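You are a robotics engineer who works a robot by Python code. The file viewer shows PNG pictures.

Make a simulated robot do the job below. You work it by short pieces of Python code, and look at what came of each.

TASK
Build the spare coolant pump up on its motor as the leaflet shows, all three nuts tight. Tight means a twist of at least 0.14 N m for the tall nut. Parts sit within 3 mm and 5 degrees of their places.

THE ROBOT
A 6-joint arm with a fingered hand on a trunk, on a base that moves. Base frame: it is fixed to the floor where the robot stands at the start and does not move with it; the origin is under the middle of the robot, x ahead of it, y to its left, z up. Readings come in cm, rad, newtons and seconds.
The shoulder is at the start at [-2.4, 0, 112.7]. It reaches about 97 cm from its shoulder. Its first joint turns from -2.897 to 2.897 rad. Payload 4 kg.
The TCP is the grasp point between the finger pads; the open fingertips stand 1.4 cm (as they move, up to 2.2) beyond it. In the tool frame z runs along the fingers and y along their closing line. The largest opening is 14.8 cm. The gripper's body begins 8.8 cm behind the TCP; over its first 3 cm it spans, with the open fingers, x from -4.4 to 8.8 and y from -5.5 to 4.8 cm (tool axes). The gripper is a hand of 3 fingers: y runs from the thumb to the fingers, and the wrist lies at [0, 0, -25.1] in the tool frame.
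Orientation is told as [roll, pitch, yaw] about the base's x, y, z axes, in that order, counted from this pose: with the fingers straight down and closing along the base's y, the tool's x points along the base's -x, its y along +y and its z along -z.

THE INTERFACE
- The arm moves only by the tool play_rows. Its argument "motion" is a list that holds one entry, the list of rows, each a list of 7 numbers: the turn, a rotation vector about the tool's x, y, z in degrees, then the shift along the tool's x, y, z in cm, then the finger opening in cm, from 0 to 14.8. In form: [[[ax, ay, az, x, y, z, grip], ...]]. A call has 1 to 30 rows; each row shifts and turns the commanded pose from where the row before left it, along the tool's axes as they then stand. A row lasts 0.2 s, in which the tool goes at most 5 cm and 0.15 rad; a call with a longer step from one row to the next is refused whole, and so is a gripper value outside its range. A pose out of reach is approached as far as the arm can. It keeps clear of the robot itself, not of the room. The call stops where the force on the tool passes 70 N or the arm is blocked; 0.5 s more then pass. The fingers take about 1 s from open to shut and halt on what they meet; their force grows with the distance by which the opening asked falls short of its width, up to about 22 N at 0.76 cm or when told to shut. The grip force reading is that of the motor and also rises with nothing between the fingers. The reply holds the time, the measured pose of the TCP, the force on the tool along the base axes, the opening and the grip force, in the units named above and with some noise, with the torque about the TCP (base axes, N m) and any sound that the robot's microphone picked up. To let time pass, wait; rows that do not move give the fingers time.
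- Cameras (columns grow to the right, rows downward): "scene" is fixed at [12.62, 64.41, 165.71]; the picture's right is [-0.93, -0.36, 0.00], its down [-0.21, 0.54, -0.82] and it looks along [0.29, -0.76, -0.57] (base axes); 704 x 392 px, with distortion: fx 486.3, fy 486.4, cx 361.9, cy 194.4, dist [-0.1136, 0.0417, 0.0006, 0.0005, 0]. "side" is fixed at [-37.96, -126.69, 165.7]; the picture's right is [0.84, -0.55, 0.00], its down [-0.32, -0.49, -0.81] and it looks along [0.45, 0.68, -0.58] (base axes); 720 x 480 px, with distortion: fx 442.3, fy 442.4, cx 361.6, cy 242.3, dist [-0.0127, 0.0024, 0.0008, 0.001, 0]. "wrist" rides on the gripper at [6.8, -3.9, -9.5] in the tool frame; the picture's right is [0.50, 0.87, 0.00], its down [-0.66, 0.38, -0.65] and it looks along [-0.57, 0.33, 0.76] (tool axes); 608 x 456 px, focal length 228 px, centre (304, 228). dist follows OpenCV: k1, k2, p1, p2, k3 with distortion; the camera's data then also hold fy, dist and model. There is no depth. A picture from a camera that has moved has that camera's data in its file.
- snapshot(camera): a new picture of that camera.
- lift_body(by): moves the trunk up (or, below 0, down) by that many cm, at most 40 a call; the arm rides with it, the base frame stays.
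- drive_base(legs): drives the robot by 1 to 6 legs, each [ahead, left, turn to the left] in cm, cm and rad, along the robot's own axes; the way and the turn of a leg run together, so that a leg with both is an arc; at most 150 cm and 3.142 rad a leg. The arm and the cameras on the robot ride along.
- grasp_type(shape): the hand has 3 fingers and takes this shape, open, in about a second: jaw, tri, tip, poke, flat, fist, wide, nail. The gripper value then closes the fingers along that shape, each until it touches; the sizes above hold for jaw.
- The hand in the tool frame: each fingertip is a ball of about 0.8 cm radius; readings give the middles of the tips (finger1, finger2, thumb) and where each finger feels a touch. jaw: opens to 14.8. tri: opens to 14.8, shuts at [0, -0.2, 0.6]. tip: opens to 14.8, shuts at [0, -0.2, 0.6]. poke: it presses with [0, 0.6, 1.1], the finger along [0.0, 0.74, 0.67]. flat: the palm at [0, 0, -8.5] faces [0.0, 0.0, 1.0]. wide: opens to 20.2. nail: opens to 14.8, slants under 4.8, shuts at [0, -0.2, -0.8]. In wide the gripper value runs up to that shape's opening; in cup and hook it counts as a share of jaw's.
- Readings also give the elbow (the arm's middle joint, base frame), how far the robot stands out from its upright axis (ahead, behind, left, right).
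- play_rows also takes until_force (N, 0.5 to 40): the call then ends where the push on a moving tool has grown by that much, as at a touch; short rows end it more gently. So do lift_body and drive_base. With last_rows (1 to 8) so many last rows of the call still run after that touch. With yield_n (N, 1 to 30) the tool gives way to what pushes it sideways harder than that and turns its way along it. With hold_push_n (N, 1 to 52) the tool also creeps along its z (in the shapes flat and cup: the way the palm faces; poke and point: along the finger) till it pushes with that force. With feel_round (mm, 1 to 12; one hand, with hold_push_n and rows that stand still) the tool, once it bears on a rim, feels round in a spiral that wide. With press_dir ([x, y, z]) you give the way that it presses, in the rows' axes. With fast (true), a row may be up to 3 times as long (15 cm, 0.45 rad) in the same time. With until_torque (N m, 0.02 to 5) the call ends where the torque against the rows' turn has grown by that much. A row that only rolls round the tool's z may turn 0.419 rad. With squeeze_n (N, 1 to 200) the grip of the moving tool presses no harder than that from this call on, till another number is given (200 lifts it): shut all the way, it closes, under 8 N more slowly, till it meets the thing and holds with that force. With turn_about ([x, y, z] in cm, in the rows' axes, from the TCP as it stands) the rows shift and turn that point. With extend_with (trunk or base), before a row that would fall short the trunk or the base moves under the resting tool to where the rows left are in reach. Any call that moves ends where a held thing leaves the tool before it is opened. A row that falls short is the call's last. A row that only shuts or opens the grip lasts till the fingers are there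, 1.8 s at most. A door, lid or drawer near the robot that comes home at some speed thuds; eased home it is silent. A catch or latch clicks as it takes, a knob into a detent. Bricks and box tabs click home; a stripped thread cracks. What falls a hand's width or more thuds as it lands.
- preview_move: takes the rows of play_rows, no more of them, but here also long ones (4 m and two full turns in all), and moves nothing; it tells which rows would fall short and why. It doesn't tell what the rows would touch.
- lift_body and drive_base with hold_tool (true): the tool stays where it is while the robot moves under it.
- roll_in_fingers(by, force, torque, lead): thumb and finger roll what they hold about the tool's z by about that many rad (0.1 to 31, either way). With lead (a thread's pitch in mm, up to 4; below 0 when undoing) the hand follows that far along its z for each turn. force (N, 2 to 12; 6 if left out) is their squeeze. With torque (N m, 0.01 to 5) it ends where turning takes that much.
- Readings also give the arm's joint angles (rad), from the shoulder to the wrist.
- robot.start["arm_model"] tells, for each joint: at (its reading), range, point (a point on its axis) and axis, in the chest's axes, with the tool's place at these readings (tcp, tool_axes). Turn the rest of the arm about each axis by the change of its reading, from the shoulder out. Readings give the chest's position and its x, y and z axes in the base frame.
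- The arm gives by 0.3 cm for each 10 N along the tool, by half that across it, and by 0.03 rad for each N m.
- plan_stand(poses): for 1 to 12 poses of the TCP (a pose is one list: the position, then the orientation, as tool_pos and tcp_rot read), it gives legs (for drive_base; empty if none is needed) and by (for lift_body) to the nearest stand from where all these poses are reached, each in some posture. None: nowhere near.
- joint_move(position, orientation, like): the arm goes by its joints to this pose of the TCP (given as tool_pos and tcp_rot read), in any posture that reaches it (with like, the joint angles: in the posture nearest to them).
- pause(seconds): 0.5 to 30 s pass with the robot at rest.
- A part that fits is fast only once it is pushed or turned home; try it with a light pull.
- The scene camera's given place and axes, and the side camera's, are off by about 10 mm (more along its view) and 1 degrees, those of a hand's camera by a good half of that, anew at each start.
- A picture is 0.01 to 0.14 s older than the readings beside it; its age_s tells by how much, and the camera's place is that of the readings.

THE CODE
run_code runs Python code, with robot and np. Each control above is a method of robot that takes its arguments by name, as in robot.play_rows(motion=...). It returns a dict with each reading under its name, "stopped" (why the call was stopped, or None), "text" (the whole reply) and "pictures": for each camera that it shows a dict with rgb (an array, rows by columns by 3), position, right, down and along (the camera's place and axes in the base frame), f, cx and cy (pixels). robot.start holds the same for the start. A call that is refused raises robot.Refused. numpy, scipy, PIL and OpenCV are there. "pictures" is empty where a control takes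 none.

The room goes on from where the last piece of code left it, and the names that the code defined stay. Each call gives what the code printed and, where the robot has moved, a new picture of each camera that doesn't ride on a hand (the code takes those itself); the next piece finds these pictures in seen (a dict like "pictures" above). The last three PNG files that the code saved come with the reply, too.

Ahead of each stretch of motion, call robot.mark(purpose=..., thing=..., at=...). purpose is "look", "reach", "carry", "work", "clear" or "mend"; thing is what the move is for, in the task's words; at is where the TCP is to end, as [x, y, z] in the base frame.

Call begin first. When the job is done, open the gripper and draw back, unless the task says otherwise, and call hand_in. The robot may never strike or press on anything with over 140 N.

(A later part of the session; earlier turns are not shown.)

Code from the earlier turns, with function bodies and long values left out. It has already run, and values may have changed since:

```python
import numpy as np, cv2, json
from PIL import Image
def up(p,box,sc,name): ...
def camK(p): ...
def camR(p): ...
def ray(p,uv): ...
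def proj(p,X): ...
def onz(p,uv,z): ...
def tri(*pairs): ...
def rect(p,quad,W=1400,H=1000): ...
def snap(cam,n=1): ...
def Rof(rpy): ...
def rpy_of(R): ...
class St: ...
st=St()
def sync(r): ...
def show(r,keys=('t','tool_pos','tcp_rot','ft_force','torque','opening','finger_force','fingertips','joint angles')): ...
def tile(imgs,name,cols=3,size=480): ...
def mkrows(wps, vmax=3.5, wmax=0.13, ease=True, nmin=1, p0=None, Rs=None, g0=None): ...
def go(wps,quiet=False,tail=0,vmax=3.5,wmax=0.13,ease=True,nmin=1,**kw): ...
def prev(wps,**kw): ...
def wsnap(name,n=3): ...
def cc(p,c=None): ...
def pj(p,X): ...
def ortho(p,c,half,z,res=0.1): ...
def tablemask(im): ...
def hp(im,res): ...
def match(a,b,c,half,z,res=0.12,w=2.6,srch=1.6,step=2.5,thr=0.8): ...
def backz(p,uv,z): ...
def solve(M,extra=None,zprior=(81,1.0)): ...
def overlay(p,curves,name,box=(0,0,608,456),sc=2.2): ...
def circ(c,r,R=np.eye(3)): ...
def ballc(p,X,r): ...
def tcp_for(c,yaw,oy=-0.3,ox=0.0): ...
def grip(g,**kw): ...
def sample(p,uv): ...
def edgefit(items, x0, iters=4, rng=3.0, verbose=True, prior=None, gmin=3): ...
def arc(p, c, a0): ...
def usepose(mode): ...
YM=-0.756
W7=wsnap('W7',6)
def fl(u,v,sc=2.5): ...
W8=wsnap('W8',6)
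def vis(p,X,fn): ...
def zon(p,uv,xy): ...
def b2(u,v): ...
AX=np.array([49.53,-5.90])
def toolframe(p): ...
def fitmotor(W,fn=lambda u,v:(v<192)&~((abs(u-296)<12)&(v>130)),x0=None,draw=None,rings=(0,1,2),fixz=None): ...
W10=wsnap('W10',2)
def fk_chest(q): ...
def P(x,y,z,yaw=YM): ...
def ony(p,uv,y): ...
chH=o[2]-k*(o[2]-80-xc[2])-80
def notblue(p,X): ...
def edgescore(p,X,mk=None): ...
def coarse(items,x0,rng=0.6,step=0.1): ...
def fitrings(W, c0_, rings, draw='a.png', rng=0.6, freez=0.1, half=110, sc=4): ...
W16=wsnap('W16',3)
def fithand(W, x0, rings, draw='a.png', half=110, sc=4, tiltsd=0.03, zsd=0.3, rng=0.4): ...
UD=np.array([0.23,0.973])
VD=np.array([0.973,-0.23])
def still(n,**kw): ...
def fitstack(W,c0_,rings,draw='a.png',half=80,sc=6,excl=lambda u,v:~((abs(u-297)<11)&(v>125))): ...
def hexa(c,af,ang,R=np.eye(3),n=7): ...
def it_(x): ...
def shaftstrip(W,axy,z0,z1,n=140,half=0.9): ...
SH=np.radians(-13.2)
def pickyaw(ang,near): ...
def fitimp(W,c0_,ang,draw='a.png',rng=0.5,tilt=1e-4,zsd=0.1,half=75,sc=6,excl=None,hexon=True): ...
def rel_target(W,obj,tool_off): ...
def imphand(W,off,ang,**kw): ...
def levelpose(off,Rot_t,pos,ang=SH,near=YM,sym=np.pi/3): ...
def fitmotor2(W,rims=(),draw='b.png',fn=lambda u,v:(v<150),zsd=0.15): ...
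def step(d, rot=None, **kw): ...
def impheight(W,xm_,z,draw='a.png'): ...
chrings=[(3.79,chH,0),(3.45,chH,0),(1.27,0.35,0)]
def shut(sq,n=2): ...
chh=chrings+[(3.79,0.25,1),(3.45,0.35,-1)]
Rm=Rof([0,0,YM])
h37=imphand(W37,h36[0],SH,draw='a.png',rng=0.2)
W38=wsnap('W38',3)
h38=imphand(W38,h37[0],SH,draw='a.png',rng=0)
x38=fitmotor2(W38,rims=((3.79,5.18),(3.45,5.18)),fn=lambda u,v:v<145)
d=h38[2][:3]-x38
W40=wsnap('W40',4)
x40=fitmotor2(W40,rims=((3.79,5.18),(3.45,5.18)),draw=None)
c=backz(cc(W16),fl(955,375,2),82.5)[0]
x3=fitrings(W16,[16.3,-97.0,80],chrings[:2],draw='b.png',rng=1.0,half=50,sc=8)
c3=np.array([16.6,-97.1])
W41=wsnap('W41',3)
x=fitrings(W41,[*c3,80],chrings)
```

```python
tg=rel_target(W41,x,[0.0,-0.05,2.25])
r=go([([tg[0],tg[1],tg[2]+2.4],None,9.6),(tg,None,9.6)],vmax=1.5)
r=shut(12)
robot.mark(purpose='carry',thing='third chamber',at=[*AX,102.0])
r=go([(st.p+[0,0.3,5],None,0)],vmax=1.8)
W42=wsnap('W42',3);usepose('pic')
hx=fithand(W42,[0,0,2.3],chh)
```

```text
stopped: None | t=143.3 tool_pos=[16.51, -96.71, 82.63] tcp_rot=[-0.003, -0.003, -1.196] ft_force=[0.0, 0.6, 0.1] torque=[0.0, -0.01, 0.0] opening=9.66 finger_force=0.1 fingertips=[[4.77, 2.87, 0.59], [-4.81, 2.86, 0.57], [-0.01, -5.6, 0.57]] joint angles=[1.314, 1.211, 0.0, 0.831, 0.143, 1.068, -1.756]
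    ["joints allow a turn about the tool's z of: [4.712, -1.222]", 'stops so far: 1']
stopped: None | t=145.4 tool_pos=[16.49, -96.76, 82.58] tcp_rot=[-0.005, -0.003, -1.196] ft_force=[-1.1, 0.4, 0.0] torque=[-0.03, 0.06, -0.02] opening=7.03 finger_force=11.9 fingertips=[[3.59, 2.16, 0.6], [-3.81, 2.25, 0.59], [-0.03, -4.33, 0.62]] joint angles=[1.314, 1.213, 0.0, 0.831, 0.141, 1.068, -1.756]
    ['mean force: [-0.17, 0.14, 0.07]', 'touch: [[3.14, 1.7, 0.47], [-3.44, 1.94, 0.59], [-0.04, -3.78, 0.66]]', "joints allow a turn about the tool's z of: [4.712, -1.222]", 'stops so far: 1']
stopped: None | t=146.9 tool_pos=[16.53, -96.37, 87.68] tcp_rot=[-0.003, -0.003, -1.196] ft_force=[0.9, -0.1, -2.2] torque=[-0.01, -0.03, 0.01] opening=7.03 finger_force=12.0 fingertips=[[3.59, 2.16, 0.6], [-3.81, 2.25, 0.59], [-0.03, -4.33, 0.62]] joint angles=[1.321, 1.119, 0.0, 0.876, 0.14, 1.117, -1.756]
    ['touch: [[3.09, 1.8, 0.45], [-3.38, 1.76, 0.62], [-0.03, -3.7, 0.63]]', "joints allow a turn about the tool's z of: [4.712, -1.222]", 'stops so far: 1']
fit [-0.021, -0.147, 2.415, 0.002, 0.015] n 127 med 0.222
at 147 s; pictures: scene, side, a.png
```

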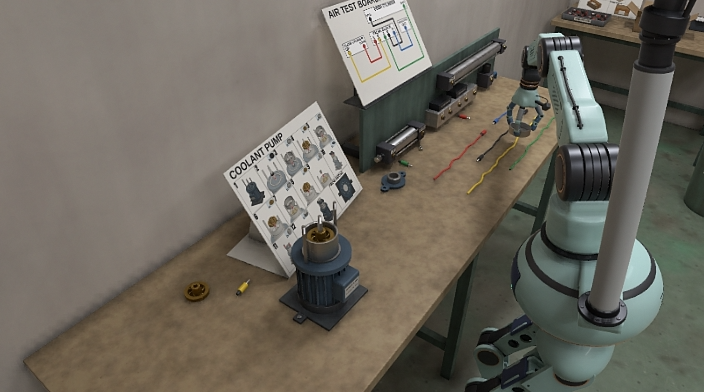

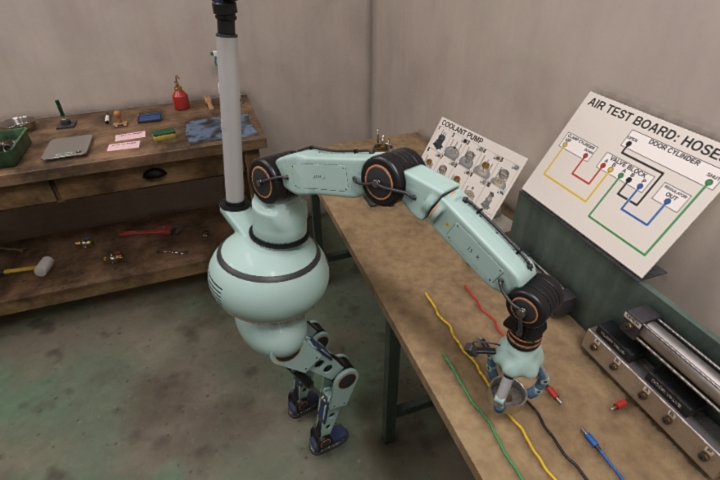

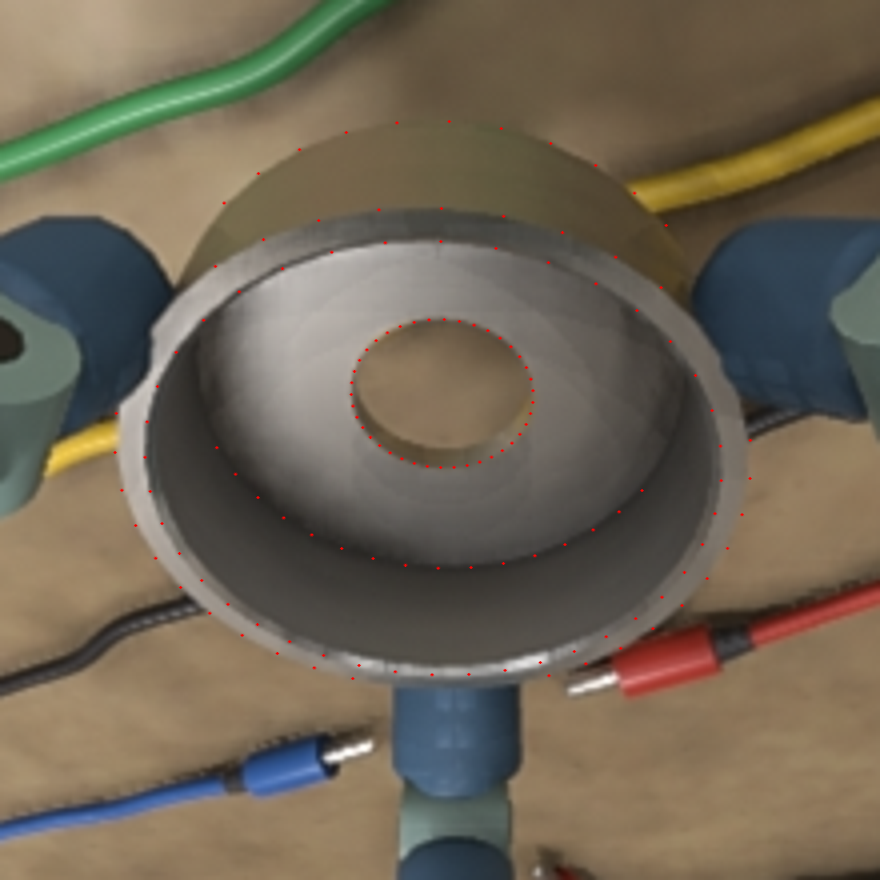

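```python
tp=np.array([49.55,-5.92,106.2])-Rm@hx[:3]
r=go([([21,-84,98],-1.15,0),([40,-32,109],-0.9,0),(tp,YM,0)],vmax=4.2)
W43=wsnap('W43',2);usepose('pic')
x43=fitmotor2(W43,rims=((3.79,5.18),(3.45,5.18)),fn=lambda u,v:v<135,draw=None)
t,R=toolframe(W43);d=t+R@hx[:3]-x43;print(d)
assert np.linalg.norm(d[:2])<0.5
q=st.p[:2]-d[:2]
r=go([([*q,st.p[2]-1.5],None,0),([*q,st.p[2]-d[2]+6.1],None,0)],vmax=1.6,tail=1)
W44=wsnap('W44',3);usepose('pic')
hx=fithand(W44,hx[:3],chh,rng=0)
x44=fitmotor2(W44,rims=(),fn=lambda u,v:v<140)
t,R=toolframe(W44);d=t+R@hx[:3]-x44;print(d,d[:2]@UD,d[:2]@VD)
```

```text
stopped: None | t=152.5 tool_pos=[49.66, -5.8, 108.69] tcp_rot=[0.005, 0.001, -0.755] ft_force=[-1.4, -0.3, -2.9] torque=[0.01, -0.02, -0.01] opening=6.98 finger_force=12.3 fingertips=[[3.59, 1.94, 0.59], [-3.85, 2.11, 0.57], [-0.03, -4.33, 0.62]] joint angles=[-0.476, 0.41, 0.0, 1.428, -0.063, 1.185, -0.318]
    ['touch: [[3.09, 1.74, 0.46], [-3.37, 1.8, 0.6], [-0.05, -3.8, 0.55]]', "joints allow a turn about the tool's z of: [3.316, -2.618]", 'stops so far: 1']
fit [49.532, -5.991, 94.483] n 64 med 0.202
[ 0.05 -0.07 11.48]
stopped: None | t=154.0 tool_pos=[49.74, -5.85, 103.11] tcp_rot=[0.005, 0.0, -0.757] ft_force=[-0.2, -0.3, -2.8] torque=[0.01, 0.02, -0.01] opening=6.98 finger_force=11.8 fingertips=[[3.59, 1.94, 0.59], [-3.85, 2.11, 0.57], [-0.03, -4.33, 0.62]] joint angles=[-0.468, 0.459, 0.0, 1.511, -0.065, 1.051, -0.318]
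    ['touch: [[3.11, 1.79, 0.5], [-3.51, 1.81, 0.62], [-0.04, -3.73, 0.49]]', "joints allow a turn about the tool's z of: [3.316, -2.618]", 'stops so far: 1']
fit [-0.079, -0.147, 2.433, -0.006, 0.014] n 124 med 0.251
fit [49.605, -5.943, 94.549] n 35 med 0.098
[ 0.1  -0.23  6.17] -0.19651137641328448 0.15317848456690117
at 154 s; pictures: scene, side, a.png, b.png
```

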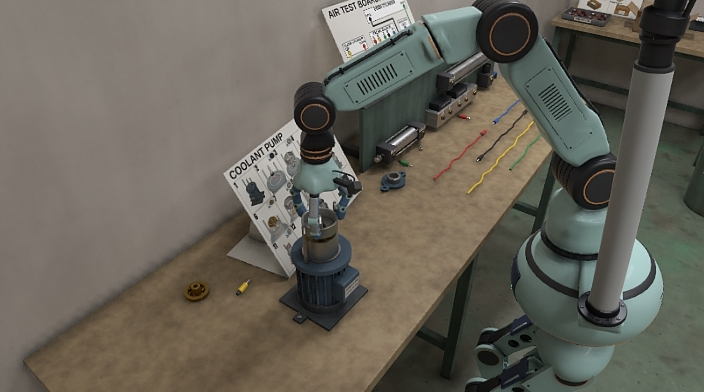

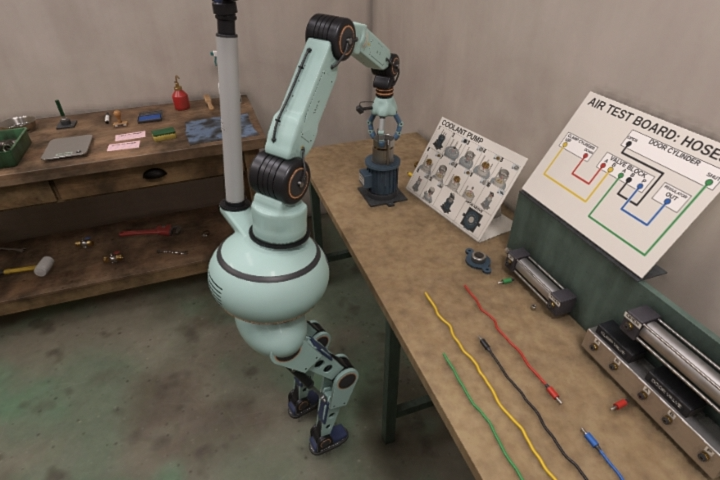

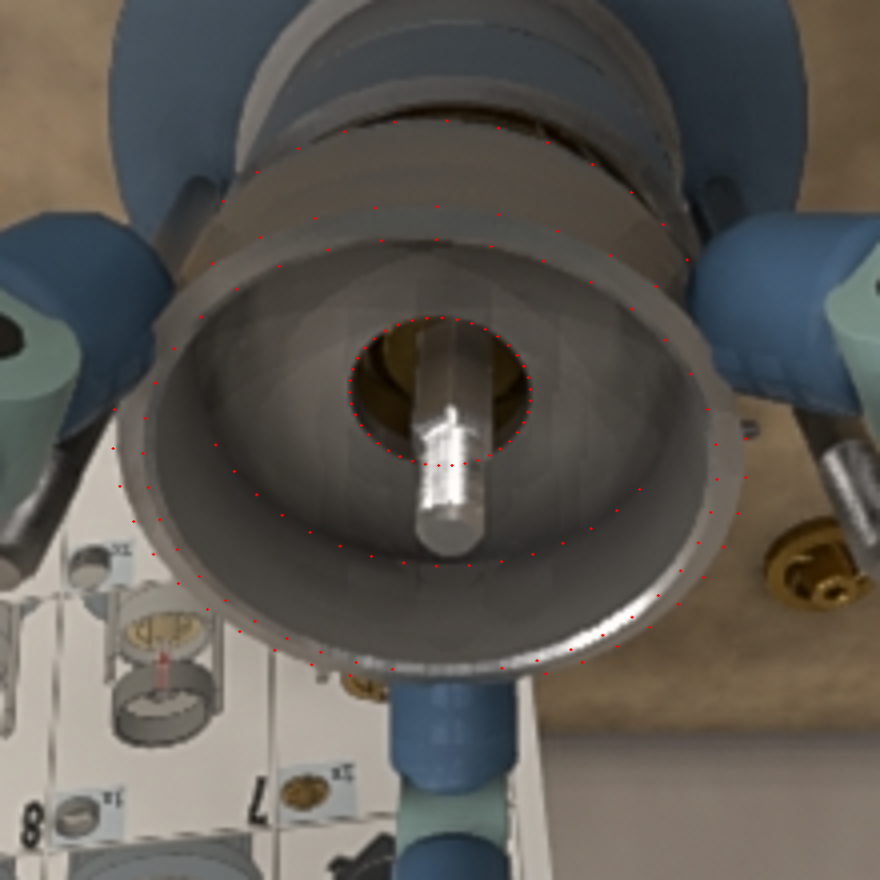

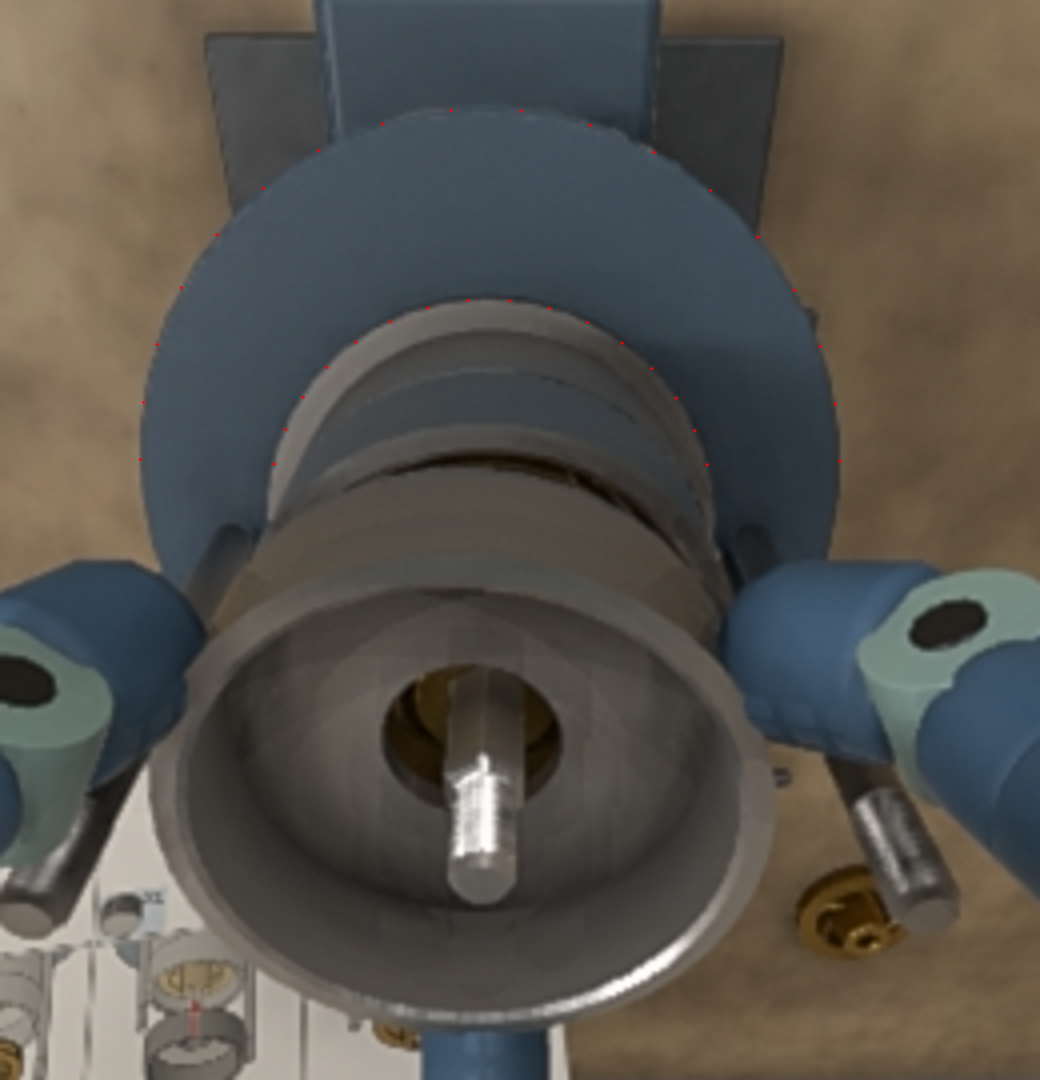

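```python
q=st.p[:2]+0.21*UD-0.12*VD;z0=st.p[2]
r=go([([*q,z0-0.35],None,0),([*q,z0-1.8],None,0)],vmax=0.25,ease=False,until_force=8)
W45=wsnap('W45',3);usepose('pic')
hx=fithand(W45,hx[:3],chh,rng=0)
x45=fitmotor2(W45,rims=(),fn=lambda u,v:v<140)
t,R=toolframe(W45);d=t+R@hx[:3]-x45;print(d,d[:2]@UD,d[:2]@VD)
```

```text
stopped: stopped in row 8: the force on the tool changed by as much as was asked; the commanded pose now lies on the row's line, as far along as the tool got | t=156.2 tool_pos=[49.66, -5.55, 102.26] tcp_rot=[0.003, 0.002, -0.757] ft_force=[0.0, 0.0, -1.5] torque=[0.0, 0.05, 0.03] opening=6.98 finger_force=12.5 fingertips=[[3.52, 1.94, 0.63], [-3.85, 2.11, 0.57], [-0.03, -4.33, 0.62]] joint angles=[-0.471, 0.473, 0.0, 1.517, -0.066, 1.031, -0.311]
    ['touch: [[3.05, 1.74, 0.62], [-3.36, 1.8, 0.59], [-0.02, -3.82, 0.59]]', "joints allow a turn about the tool's z of: [3.316, -2.618]", 'stops so far: 1', "stopped in row 8: the force on the tool changed by as much as was asked; the commanded pose now lies on the row's line, as far along as the tool got"]
fit [-0.087, -0.156, 2.43, 0.004, 0.005] n 115 med 0.21
fit [49.638, -5.996, 94.507] n 28 med 0.104
[0.05 0.06 5.15] 0.06736311495784028 0.03792705905782536
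at 156 s; pictures: scene, side, a.png, b.png
```

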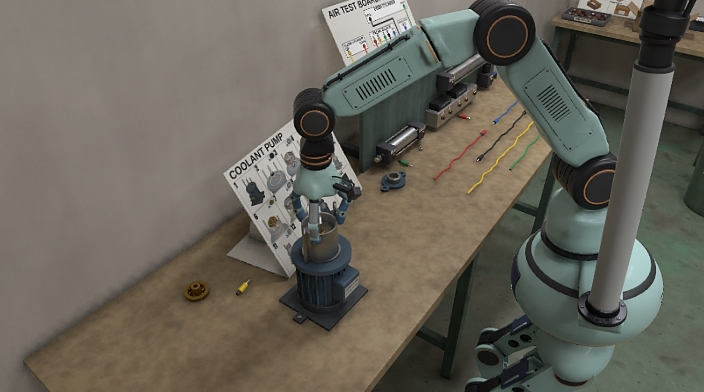

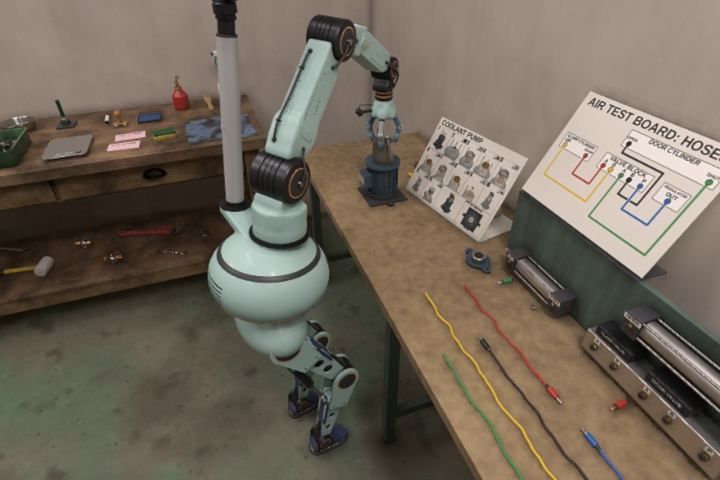

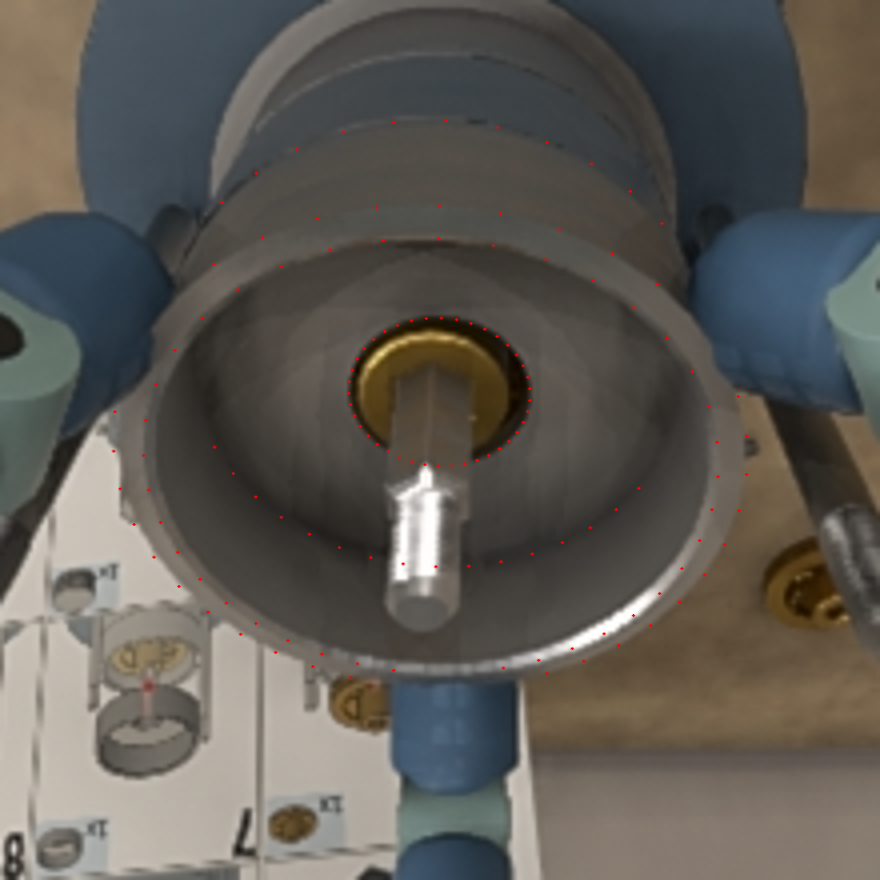

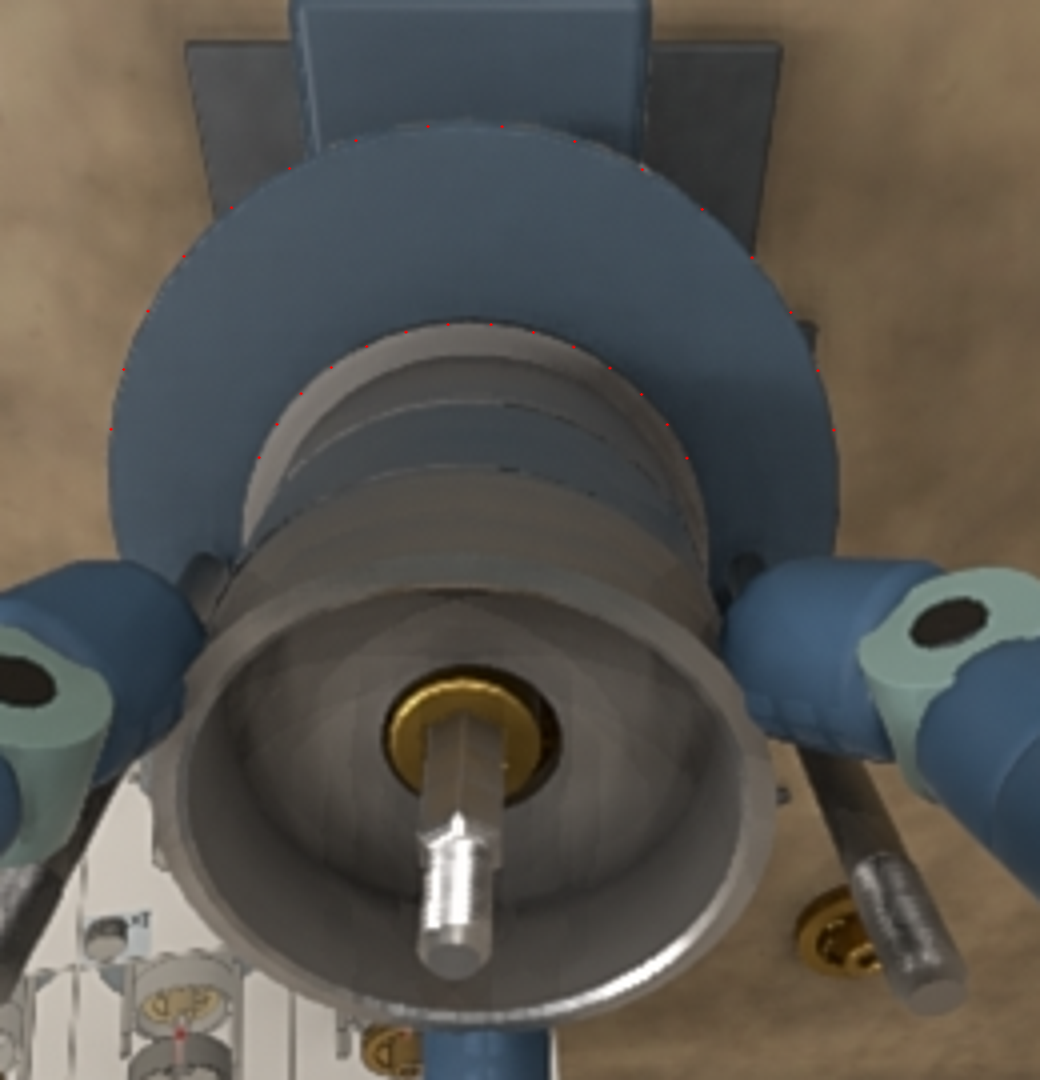

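```python
robot.mark(purpose='clear',thing='third chamber',at=[49.6,-5.6,109.0])
r=grip(8.8)
r=go([([st.p[0],st.p[1],109.0],None,8.8)],vmax=3.0)
W46=wsnap('W46',4);usepose('pic')
x46=fitmotor2(W46,draw=None)
xx=fitstack(W46,[*x46[:2],x46[2]+5.1],[(3.79,chH,0),(3.45,chH,0),(1.27,0.35,0)])
print(xx[:3]-x46)
c=backz(cc(W44),(174+861/4-.5,20+937/4-.5),82.33)[0];print(c)
xi3=fitimp(W44,[c[0],c[1],80],0.3,draw='b.png',half=25,sc=16)
print('leaflet',tri((cc(W8),fl(705,183)),(cc(W7),fl(455,162))),backz(cc(W10),[fl(571,325,2)],80.2))
```

```text
stopped: None | t=157.2 tool_pos=[49.59, -5.55, 102.04] tcp_rot=[0.005, 0.0, -0.757] ft_force=[-0.7, 0.3, 0.2] torque=[-0.02, 0.0, 0.03] opening=8.77 finger_force=0.1 fingertips=[[4.5, 2.63, 0.64], [-4.64, 2.6, 0.53], [0.09, -5.19, 0.62]] joint angles=[-0.471, 0.475, 0.0, 1.52, -0.066, 1.026, -0.311]
    ['mean force: [0.17, 0.07, 0.58]', "joints allow a turn about the tool's z of: [3.316, -2.618]", 'stops so far: 1']
stopped: None | t=158.5 tool_pos=[49.53, -5.48, 108.63] tcp_rot=[0.006, 0.001, -0.758] ft_force=[-0.2, 0.4, 0.2] torque=[-0.02, 0.01, 0.05] opening=8.82 finger_force=0.0 fingertips=[[4.5, 2.63, 0.64], [-4.64, 2.6, 0.53], [0.09, -5.19, 0.62]] joint angles=[-0.482, 0.41, 0.0, 1.428, -0.063, 1.182, -0.312]
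    ["joints allow a turn about the tool's z of: [3.316, -2.618]", 'stops so far: 1']
fit [49.64, -5.829, 94.561] n 44 med 0.192
fit [49.78, -5.839, 99.433, -0.002, 0.008] n 80 med 0.331
[ 0.14 -0.01  4.87]
[77.51  4.71 82.33]
fit [77.911, 5.022, 79.988, 0.929, 0.0, -0.0] n 101 med 0.224
hex angle 53.2
leaflet (array([ 76.38,  -8.82, 105.93]), [0.07, 0.07]) [[78.82 -8.74 80.2 ]]
at 158 s; pictures: scene, side, a.png, b.png
```

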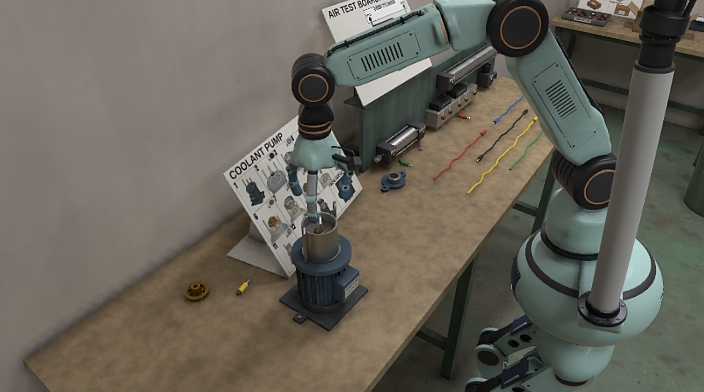

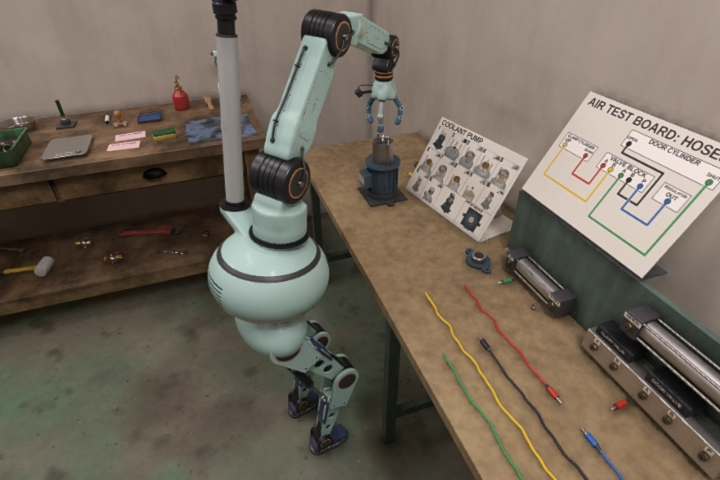

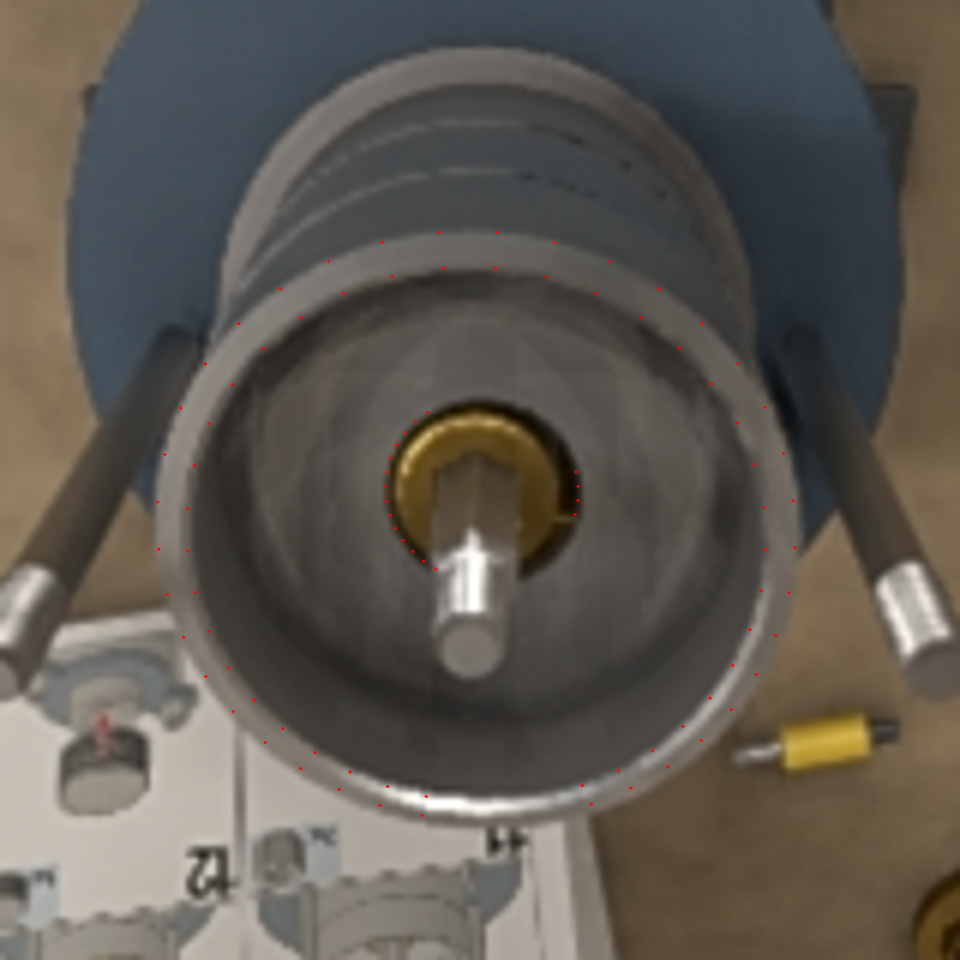

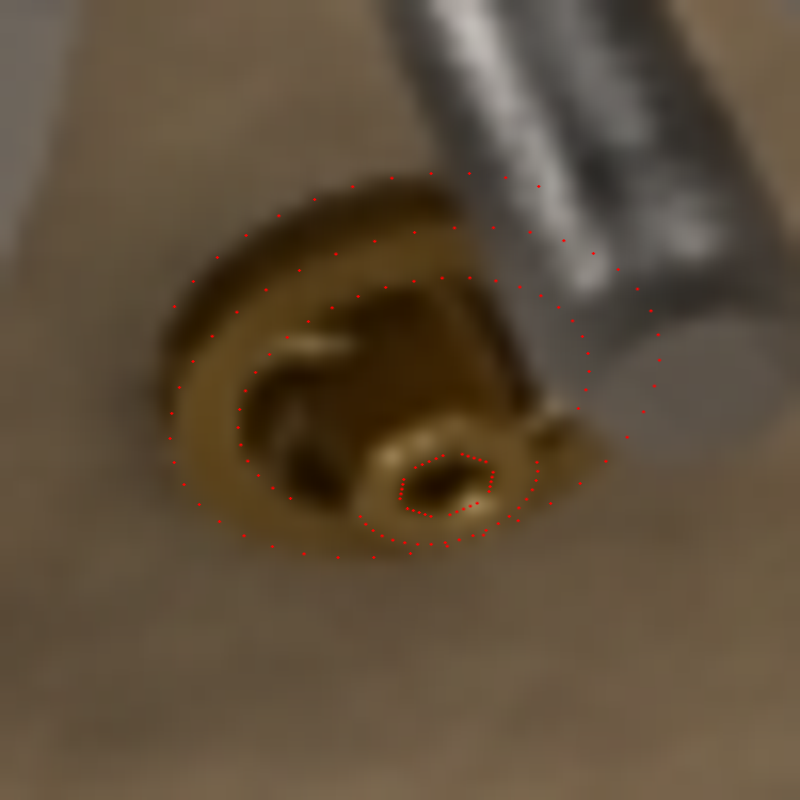

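```python
i3=np.array([77.85,4.95])
robot.mark(purpose='reach',thing='third impeller',at=[*i3,82.5])
r=robot.drive_base(legs=[[6.6,39.6,-0.25]]); show(r); sync(r); print(r['robot x, y, heading'],r['chest position'],r['stands out'])
prev([([75,8,99],-1.6,4.5),([*i3,90],-1.8,3.6),([*i3,82.4],-1.8,3.6)])
```

```text
stopped: None | t=162.6 tool_pos=[65.41, 20.29, 108.54] tcp_rot=[0.004, -0.001, -1.004] ft_force=[-1.1, 0.2, -0.7] torque=[0.01, 0.0, -0.02] opening=8.82 finger_force=0.1 fingertips=[[4.5, 2.63, 0.64], [-4.64, 2.6, 0.53], [0.09, -5.19, 0.62]] joint angles=[-0.482, 0.41, 0.0, 1.428, -0.063, 1.183, -0.312]
    ['stops so far: 1']
[13.26, 8.42, -0.243] [8.11, 9.45, 113.04] [55.5, 27.7, 35.5, 26.0]
12 every row is in reach
fingertips at the last pose, as now bent (base frame): [[81.5, 8.8, 81.9], [79.4, 0.0, 81.9], [72.9, 6.2, 81.9]]
at 163 s; pictures: scene, side
```

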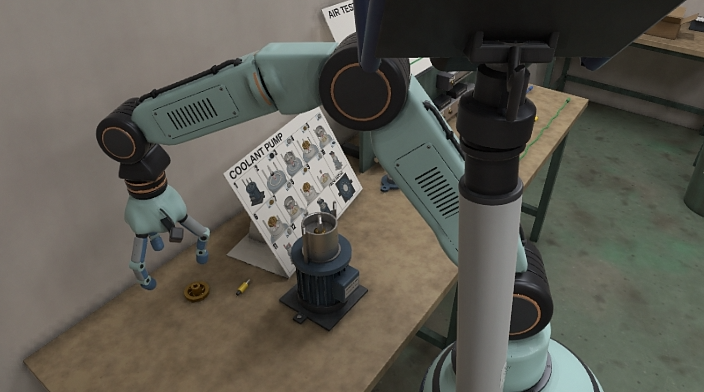

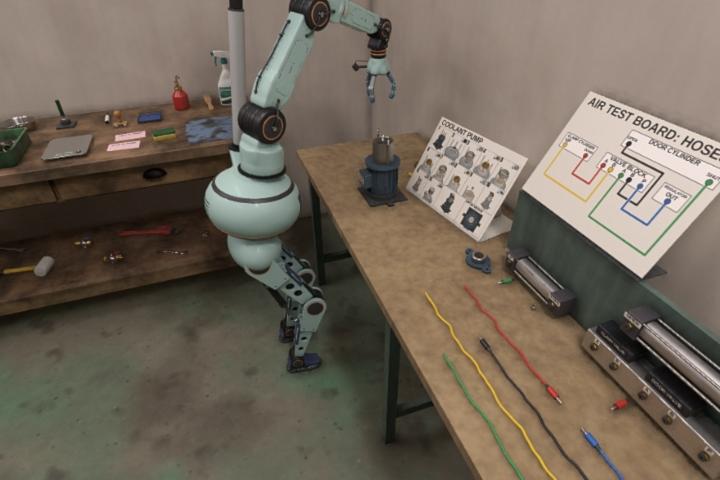

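```python
r=go([([74.5,9,99],-1.5,4.5),([*i3,87],-1.75,3.6)],vmax=3.6,tail=1)
W47=wsnap('W47',6);usepose('pic')
Image.fromarray(W47['rgb'][::-1,::-1]).resize((1520,1140),Image.BICUBIC).save('b.png')
x=fitimp(W47,[*i3,80],xi3[3]);print(toolframe(W47)[0],rpy_of(toolframe(W47)[1]))
```

```text
stopped: None | t=165.3 tool_pos=[77.81, 4.97, 87.0] tcp_rot=[-0.003, 0.003, -1.752] ft_force=[-0.7, 0.6, 0.1] torque=[0.03, -0.04, 0.03] opening=3.63 finger_force=0.1 fingertips=[[2.22, 1.31, 0.52], [-2.09, 1.18, 0.5], [-0.02, -2.47, 0.61]] joint angles=[-0.19, 0.983, 0.0, 0.977, -0.024, 1.056, 0.134]
    ["joints allow a turn about the tool's z of: [2.793, -3.142]", 'stops so far: 1']
fit [77.938, 4.998, 80.029, 1.066, -0.0, -0.0] n 124 med 0.104
hex angle 1.1
[77.94  4.96 87.04] [-0.    0.   -1.75]
at 165 s; pictures: scene, side, b.png, a.png
```

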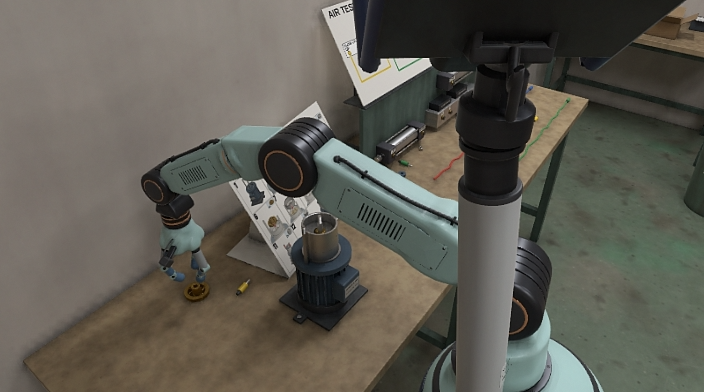

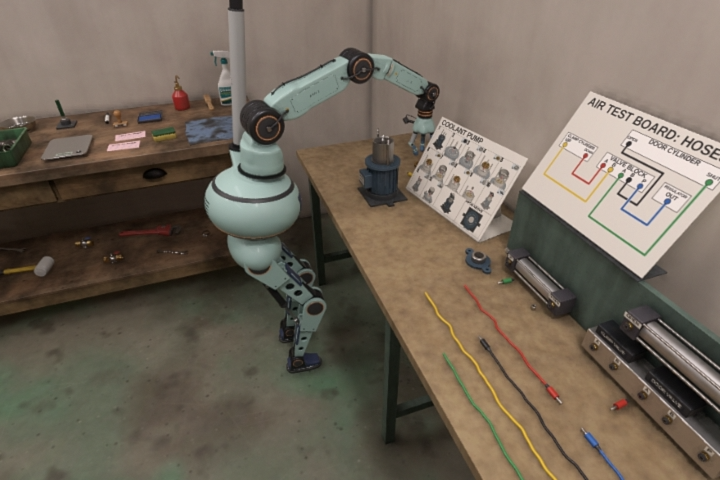

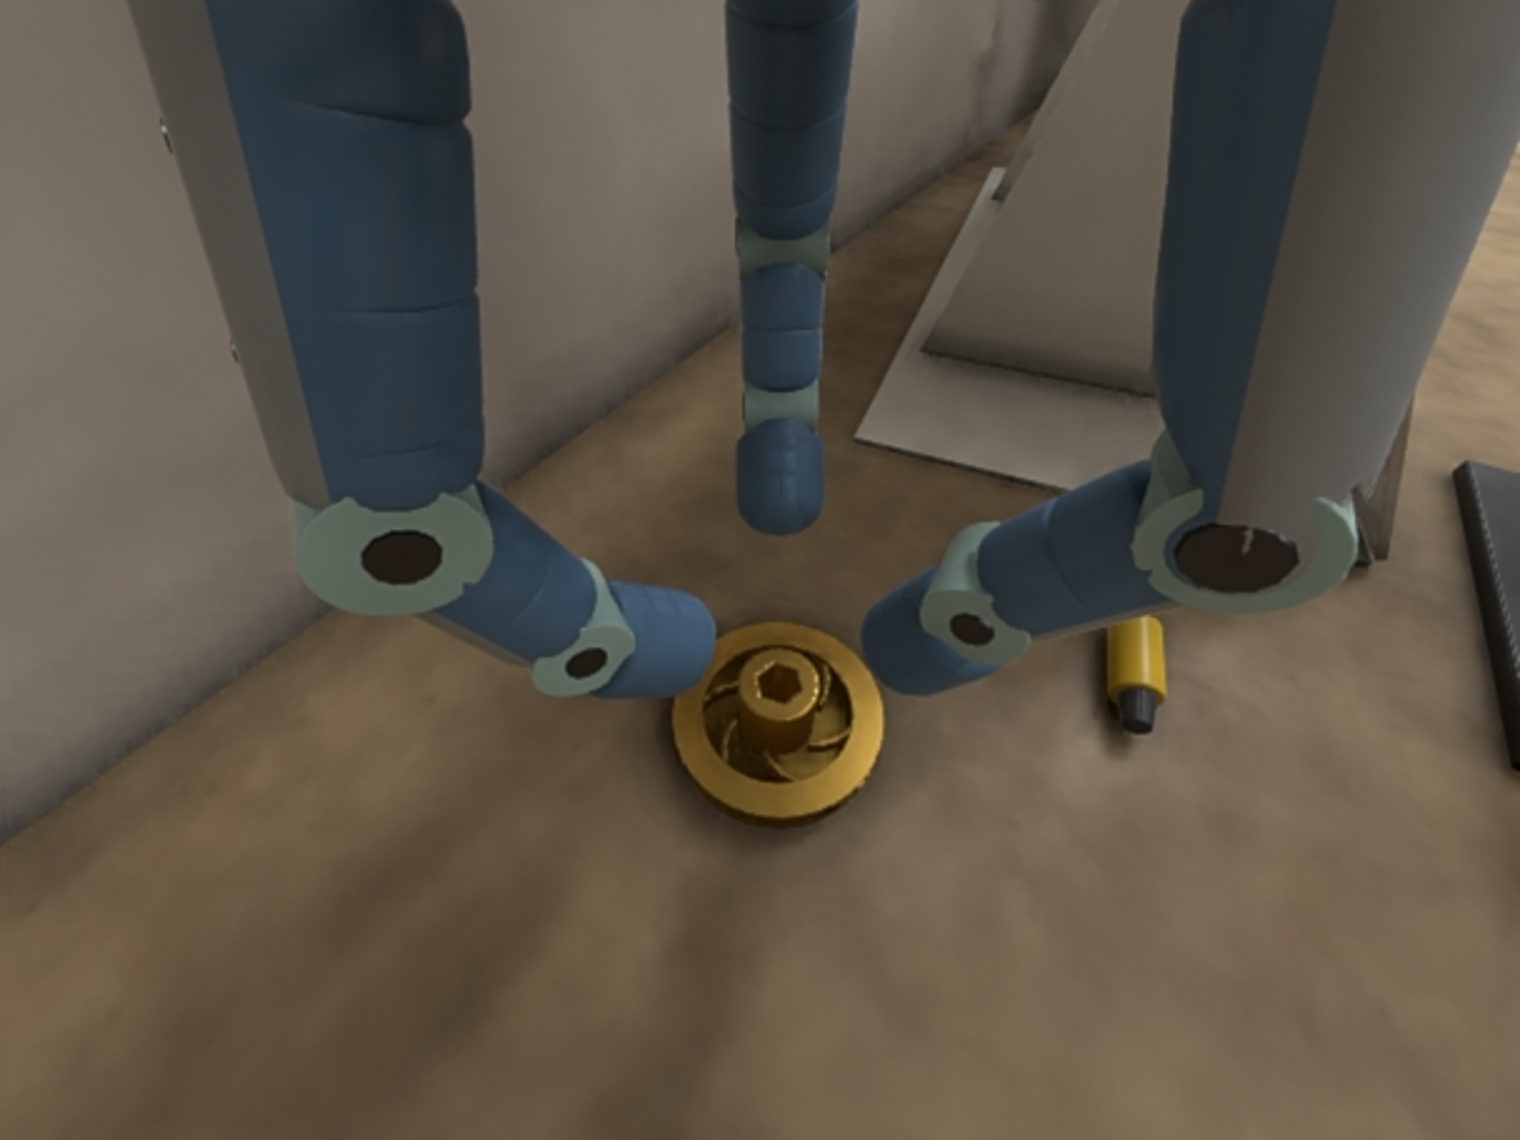

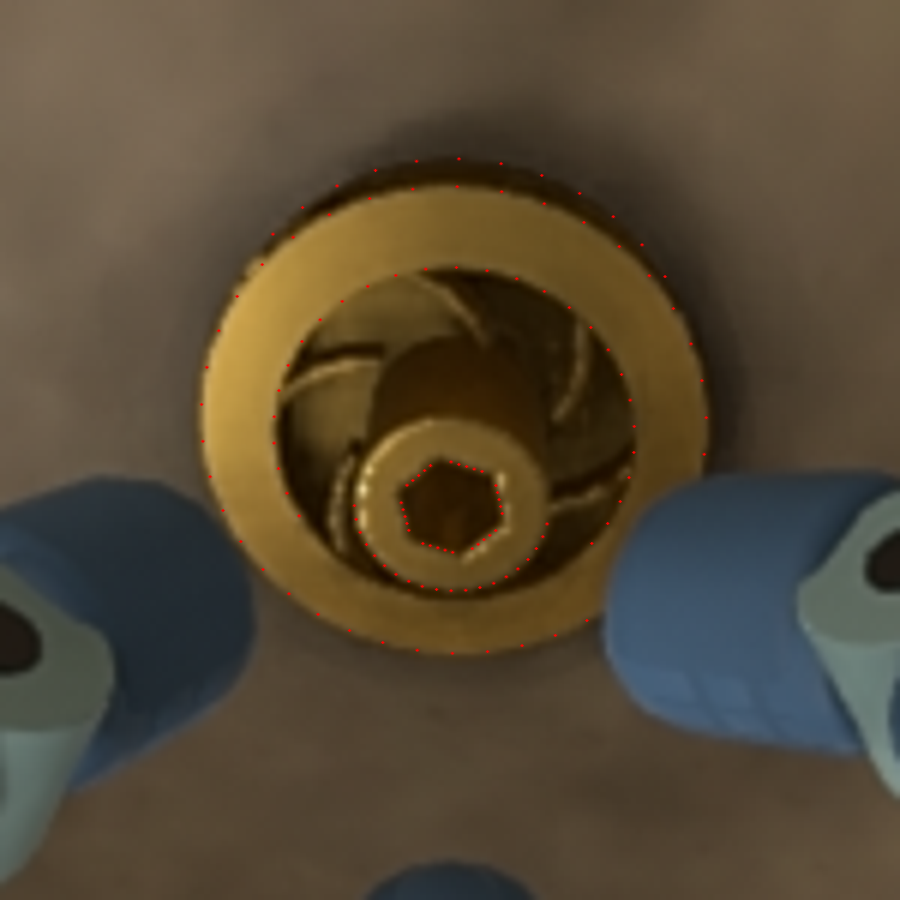

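```python
up(W47,(180,330,300,456),8,'c.png')
yi=pickyaw(x[3],-1.6);print(yi);Rw=Rof([0,0,yi]);t,R=toolframe(W47)
tg=st.p+(x[:3]-Rw@np.array([0.03,-0.03,2.6])-t)
r=go([([tg[0],tg[1],tg[2]+1.8],yi,3.6),(tg,yi,3.6)],vmax=1.4)
r=shut(12,3)
robot.mark(purpose='carry',thing='third impeller',at=[*AX,103.3])
r=go([(st.p+[-0.3,0.3,5],None,0)],vmax=1.8)
W48=wsnap('W48',3);usepose('pic')
h48=imphand(W48,[0,0,2.55],x[3],draw='a.png',rng=0.3)
```

```text
-1.5542048253003569
stopped: None | t=166.7 tool_pos=[77.9, 5.12, 82.76] tcp_rot=[-0.002, 0.006, -1.556] ft_force=[-1.1, 0.0, 0.1] torque=[-0.01, 0.01, 0.02] opening=3.61 finger_force=0.0 fingertips=[[2.22, 1.28, 0.63], [-2.2, 1.28, 0.57], [-0.01, -2.57, 0.6]] joint angles=[-0.19, 1.052, 0.0, 0.967, -0.023, 0.993, -0.063]
    ["joints allow a turn about the tool's z of: [2.967, -2.967]", 'stops so far: 1']
stopped: None | t=168.3 tool_pos=[77.87, 5.1, 82.73] tcp_rot=[-0.002, 0.006, -1.556] ft_force=[-0.9, 0.1, 1.1] torque=[-0.01, 0.03, 0.0] opening=1.65 finger_force=8.5 fingertips=[[1.41, 0.78, 0.56], [-1.37, 0.96, 0.63], [0.03, -1.64, 0.6]] joint angles=[-0.19, 1.052, 0.0, 0.969, -0.023, 0.993, -0.061]
    ['mean force: [-0.2, -0.02, -0.02]', 'touch: [[0.95, 0.58, 0.6], [-0.99, 0.56, 0.56], [-0.09, -0.98, 0.61]]', "joints allow a turn about the tool's z of: [2.967, -2.967]", 'stops so far: 1']
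stopped: None | t=169.8 tool_pos=[77.42, 5.31, 87.72] tcp_rot=[-0.002, 0.006, -1.556] ft_force=[0.2, 0.4, -1.7] torque=[-0.01, 0.0, -0.01] opening=1.63 finger_force=12.4 fingertips=[[1.25, 0.89, 0.38], [-1.44, 0.68, 0.59], [0.02, -1.56, 0.61]] joint angles=[-0.195, 0.956, 0.0, 1.009, -0.023, 1.045, -0.058]
    ['touch: [[0.66, 0.6, 0.42], [-1.06, 0.31, 0.61], [-0.08, -0.95, 0.52]]', "joints allow a turn about the tool's z of: [2.967, -2.967]", 'stops so far: 1']
fit [77.806, 5.177, 84.914, 0.641, 0.048, -0.046] n 70 med 0.193
hex angle 36.7
in tool [0.02 0.07 2.61] axis in tool [-0.041, -0.047, -0.998] hex-yaw 5.8
at 170 s; pictures: scene, side, c.png, a.png
```

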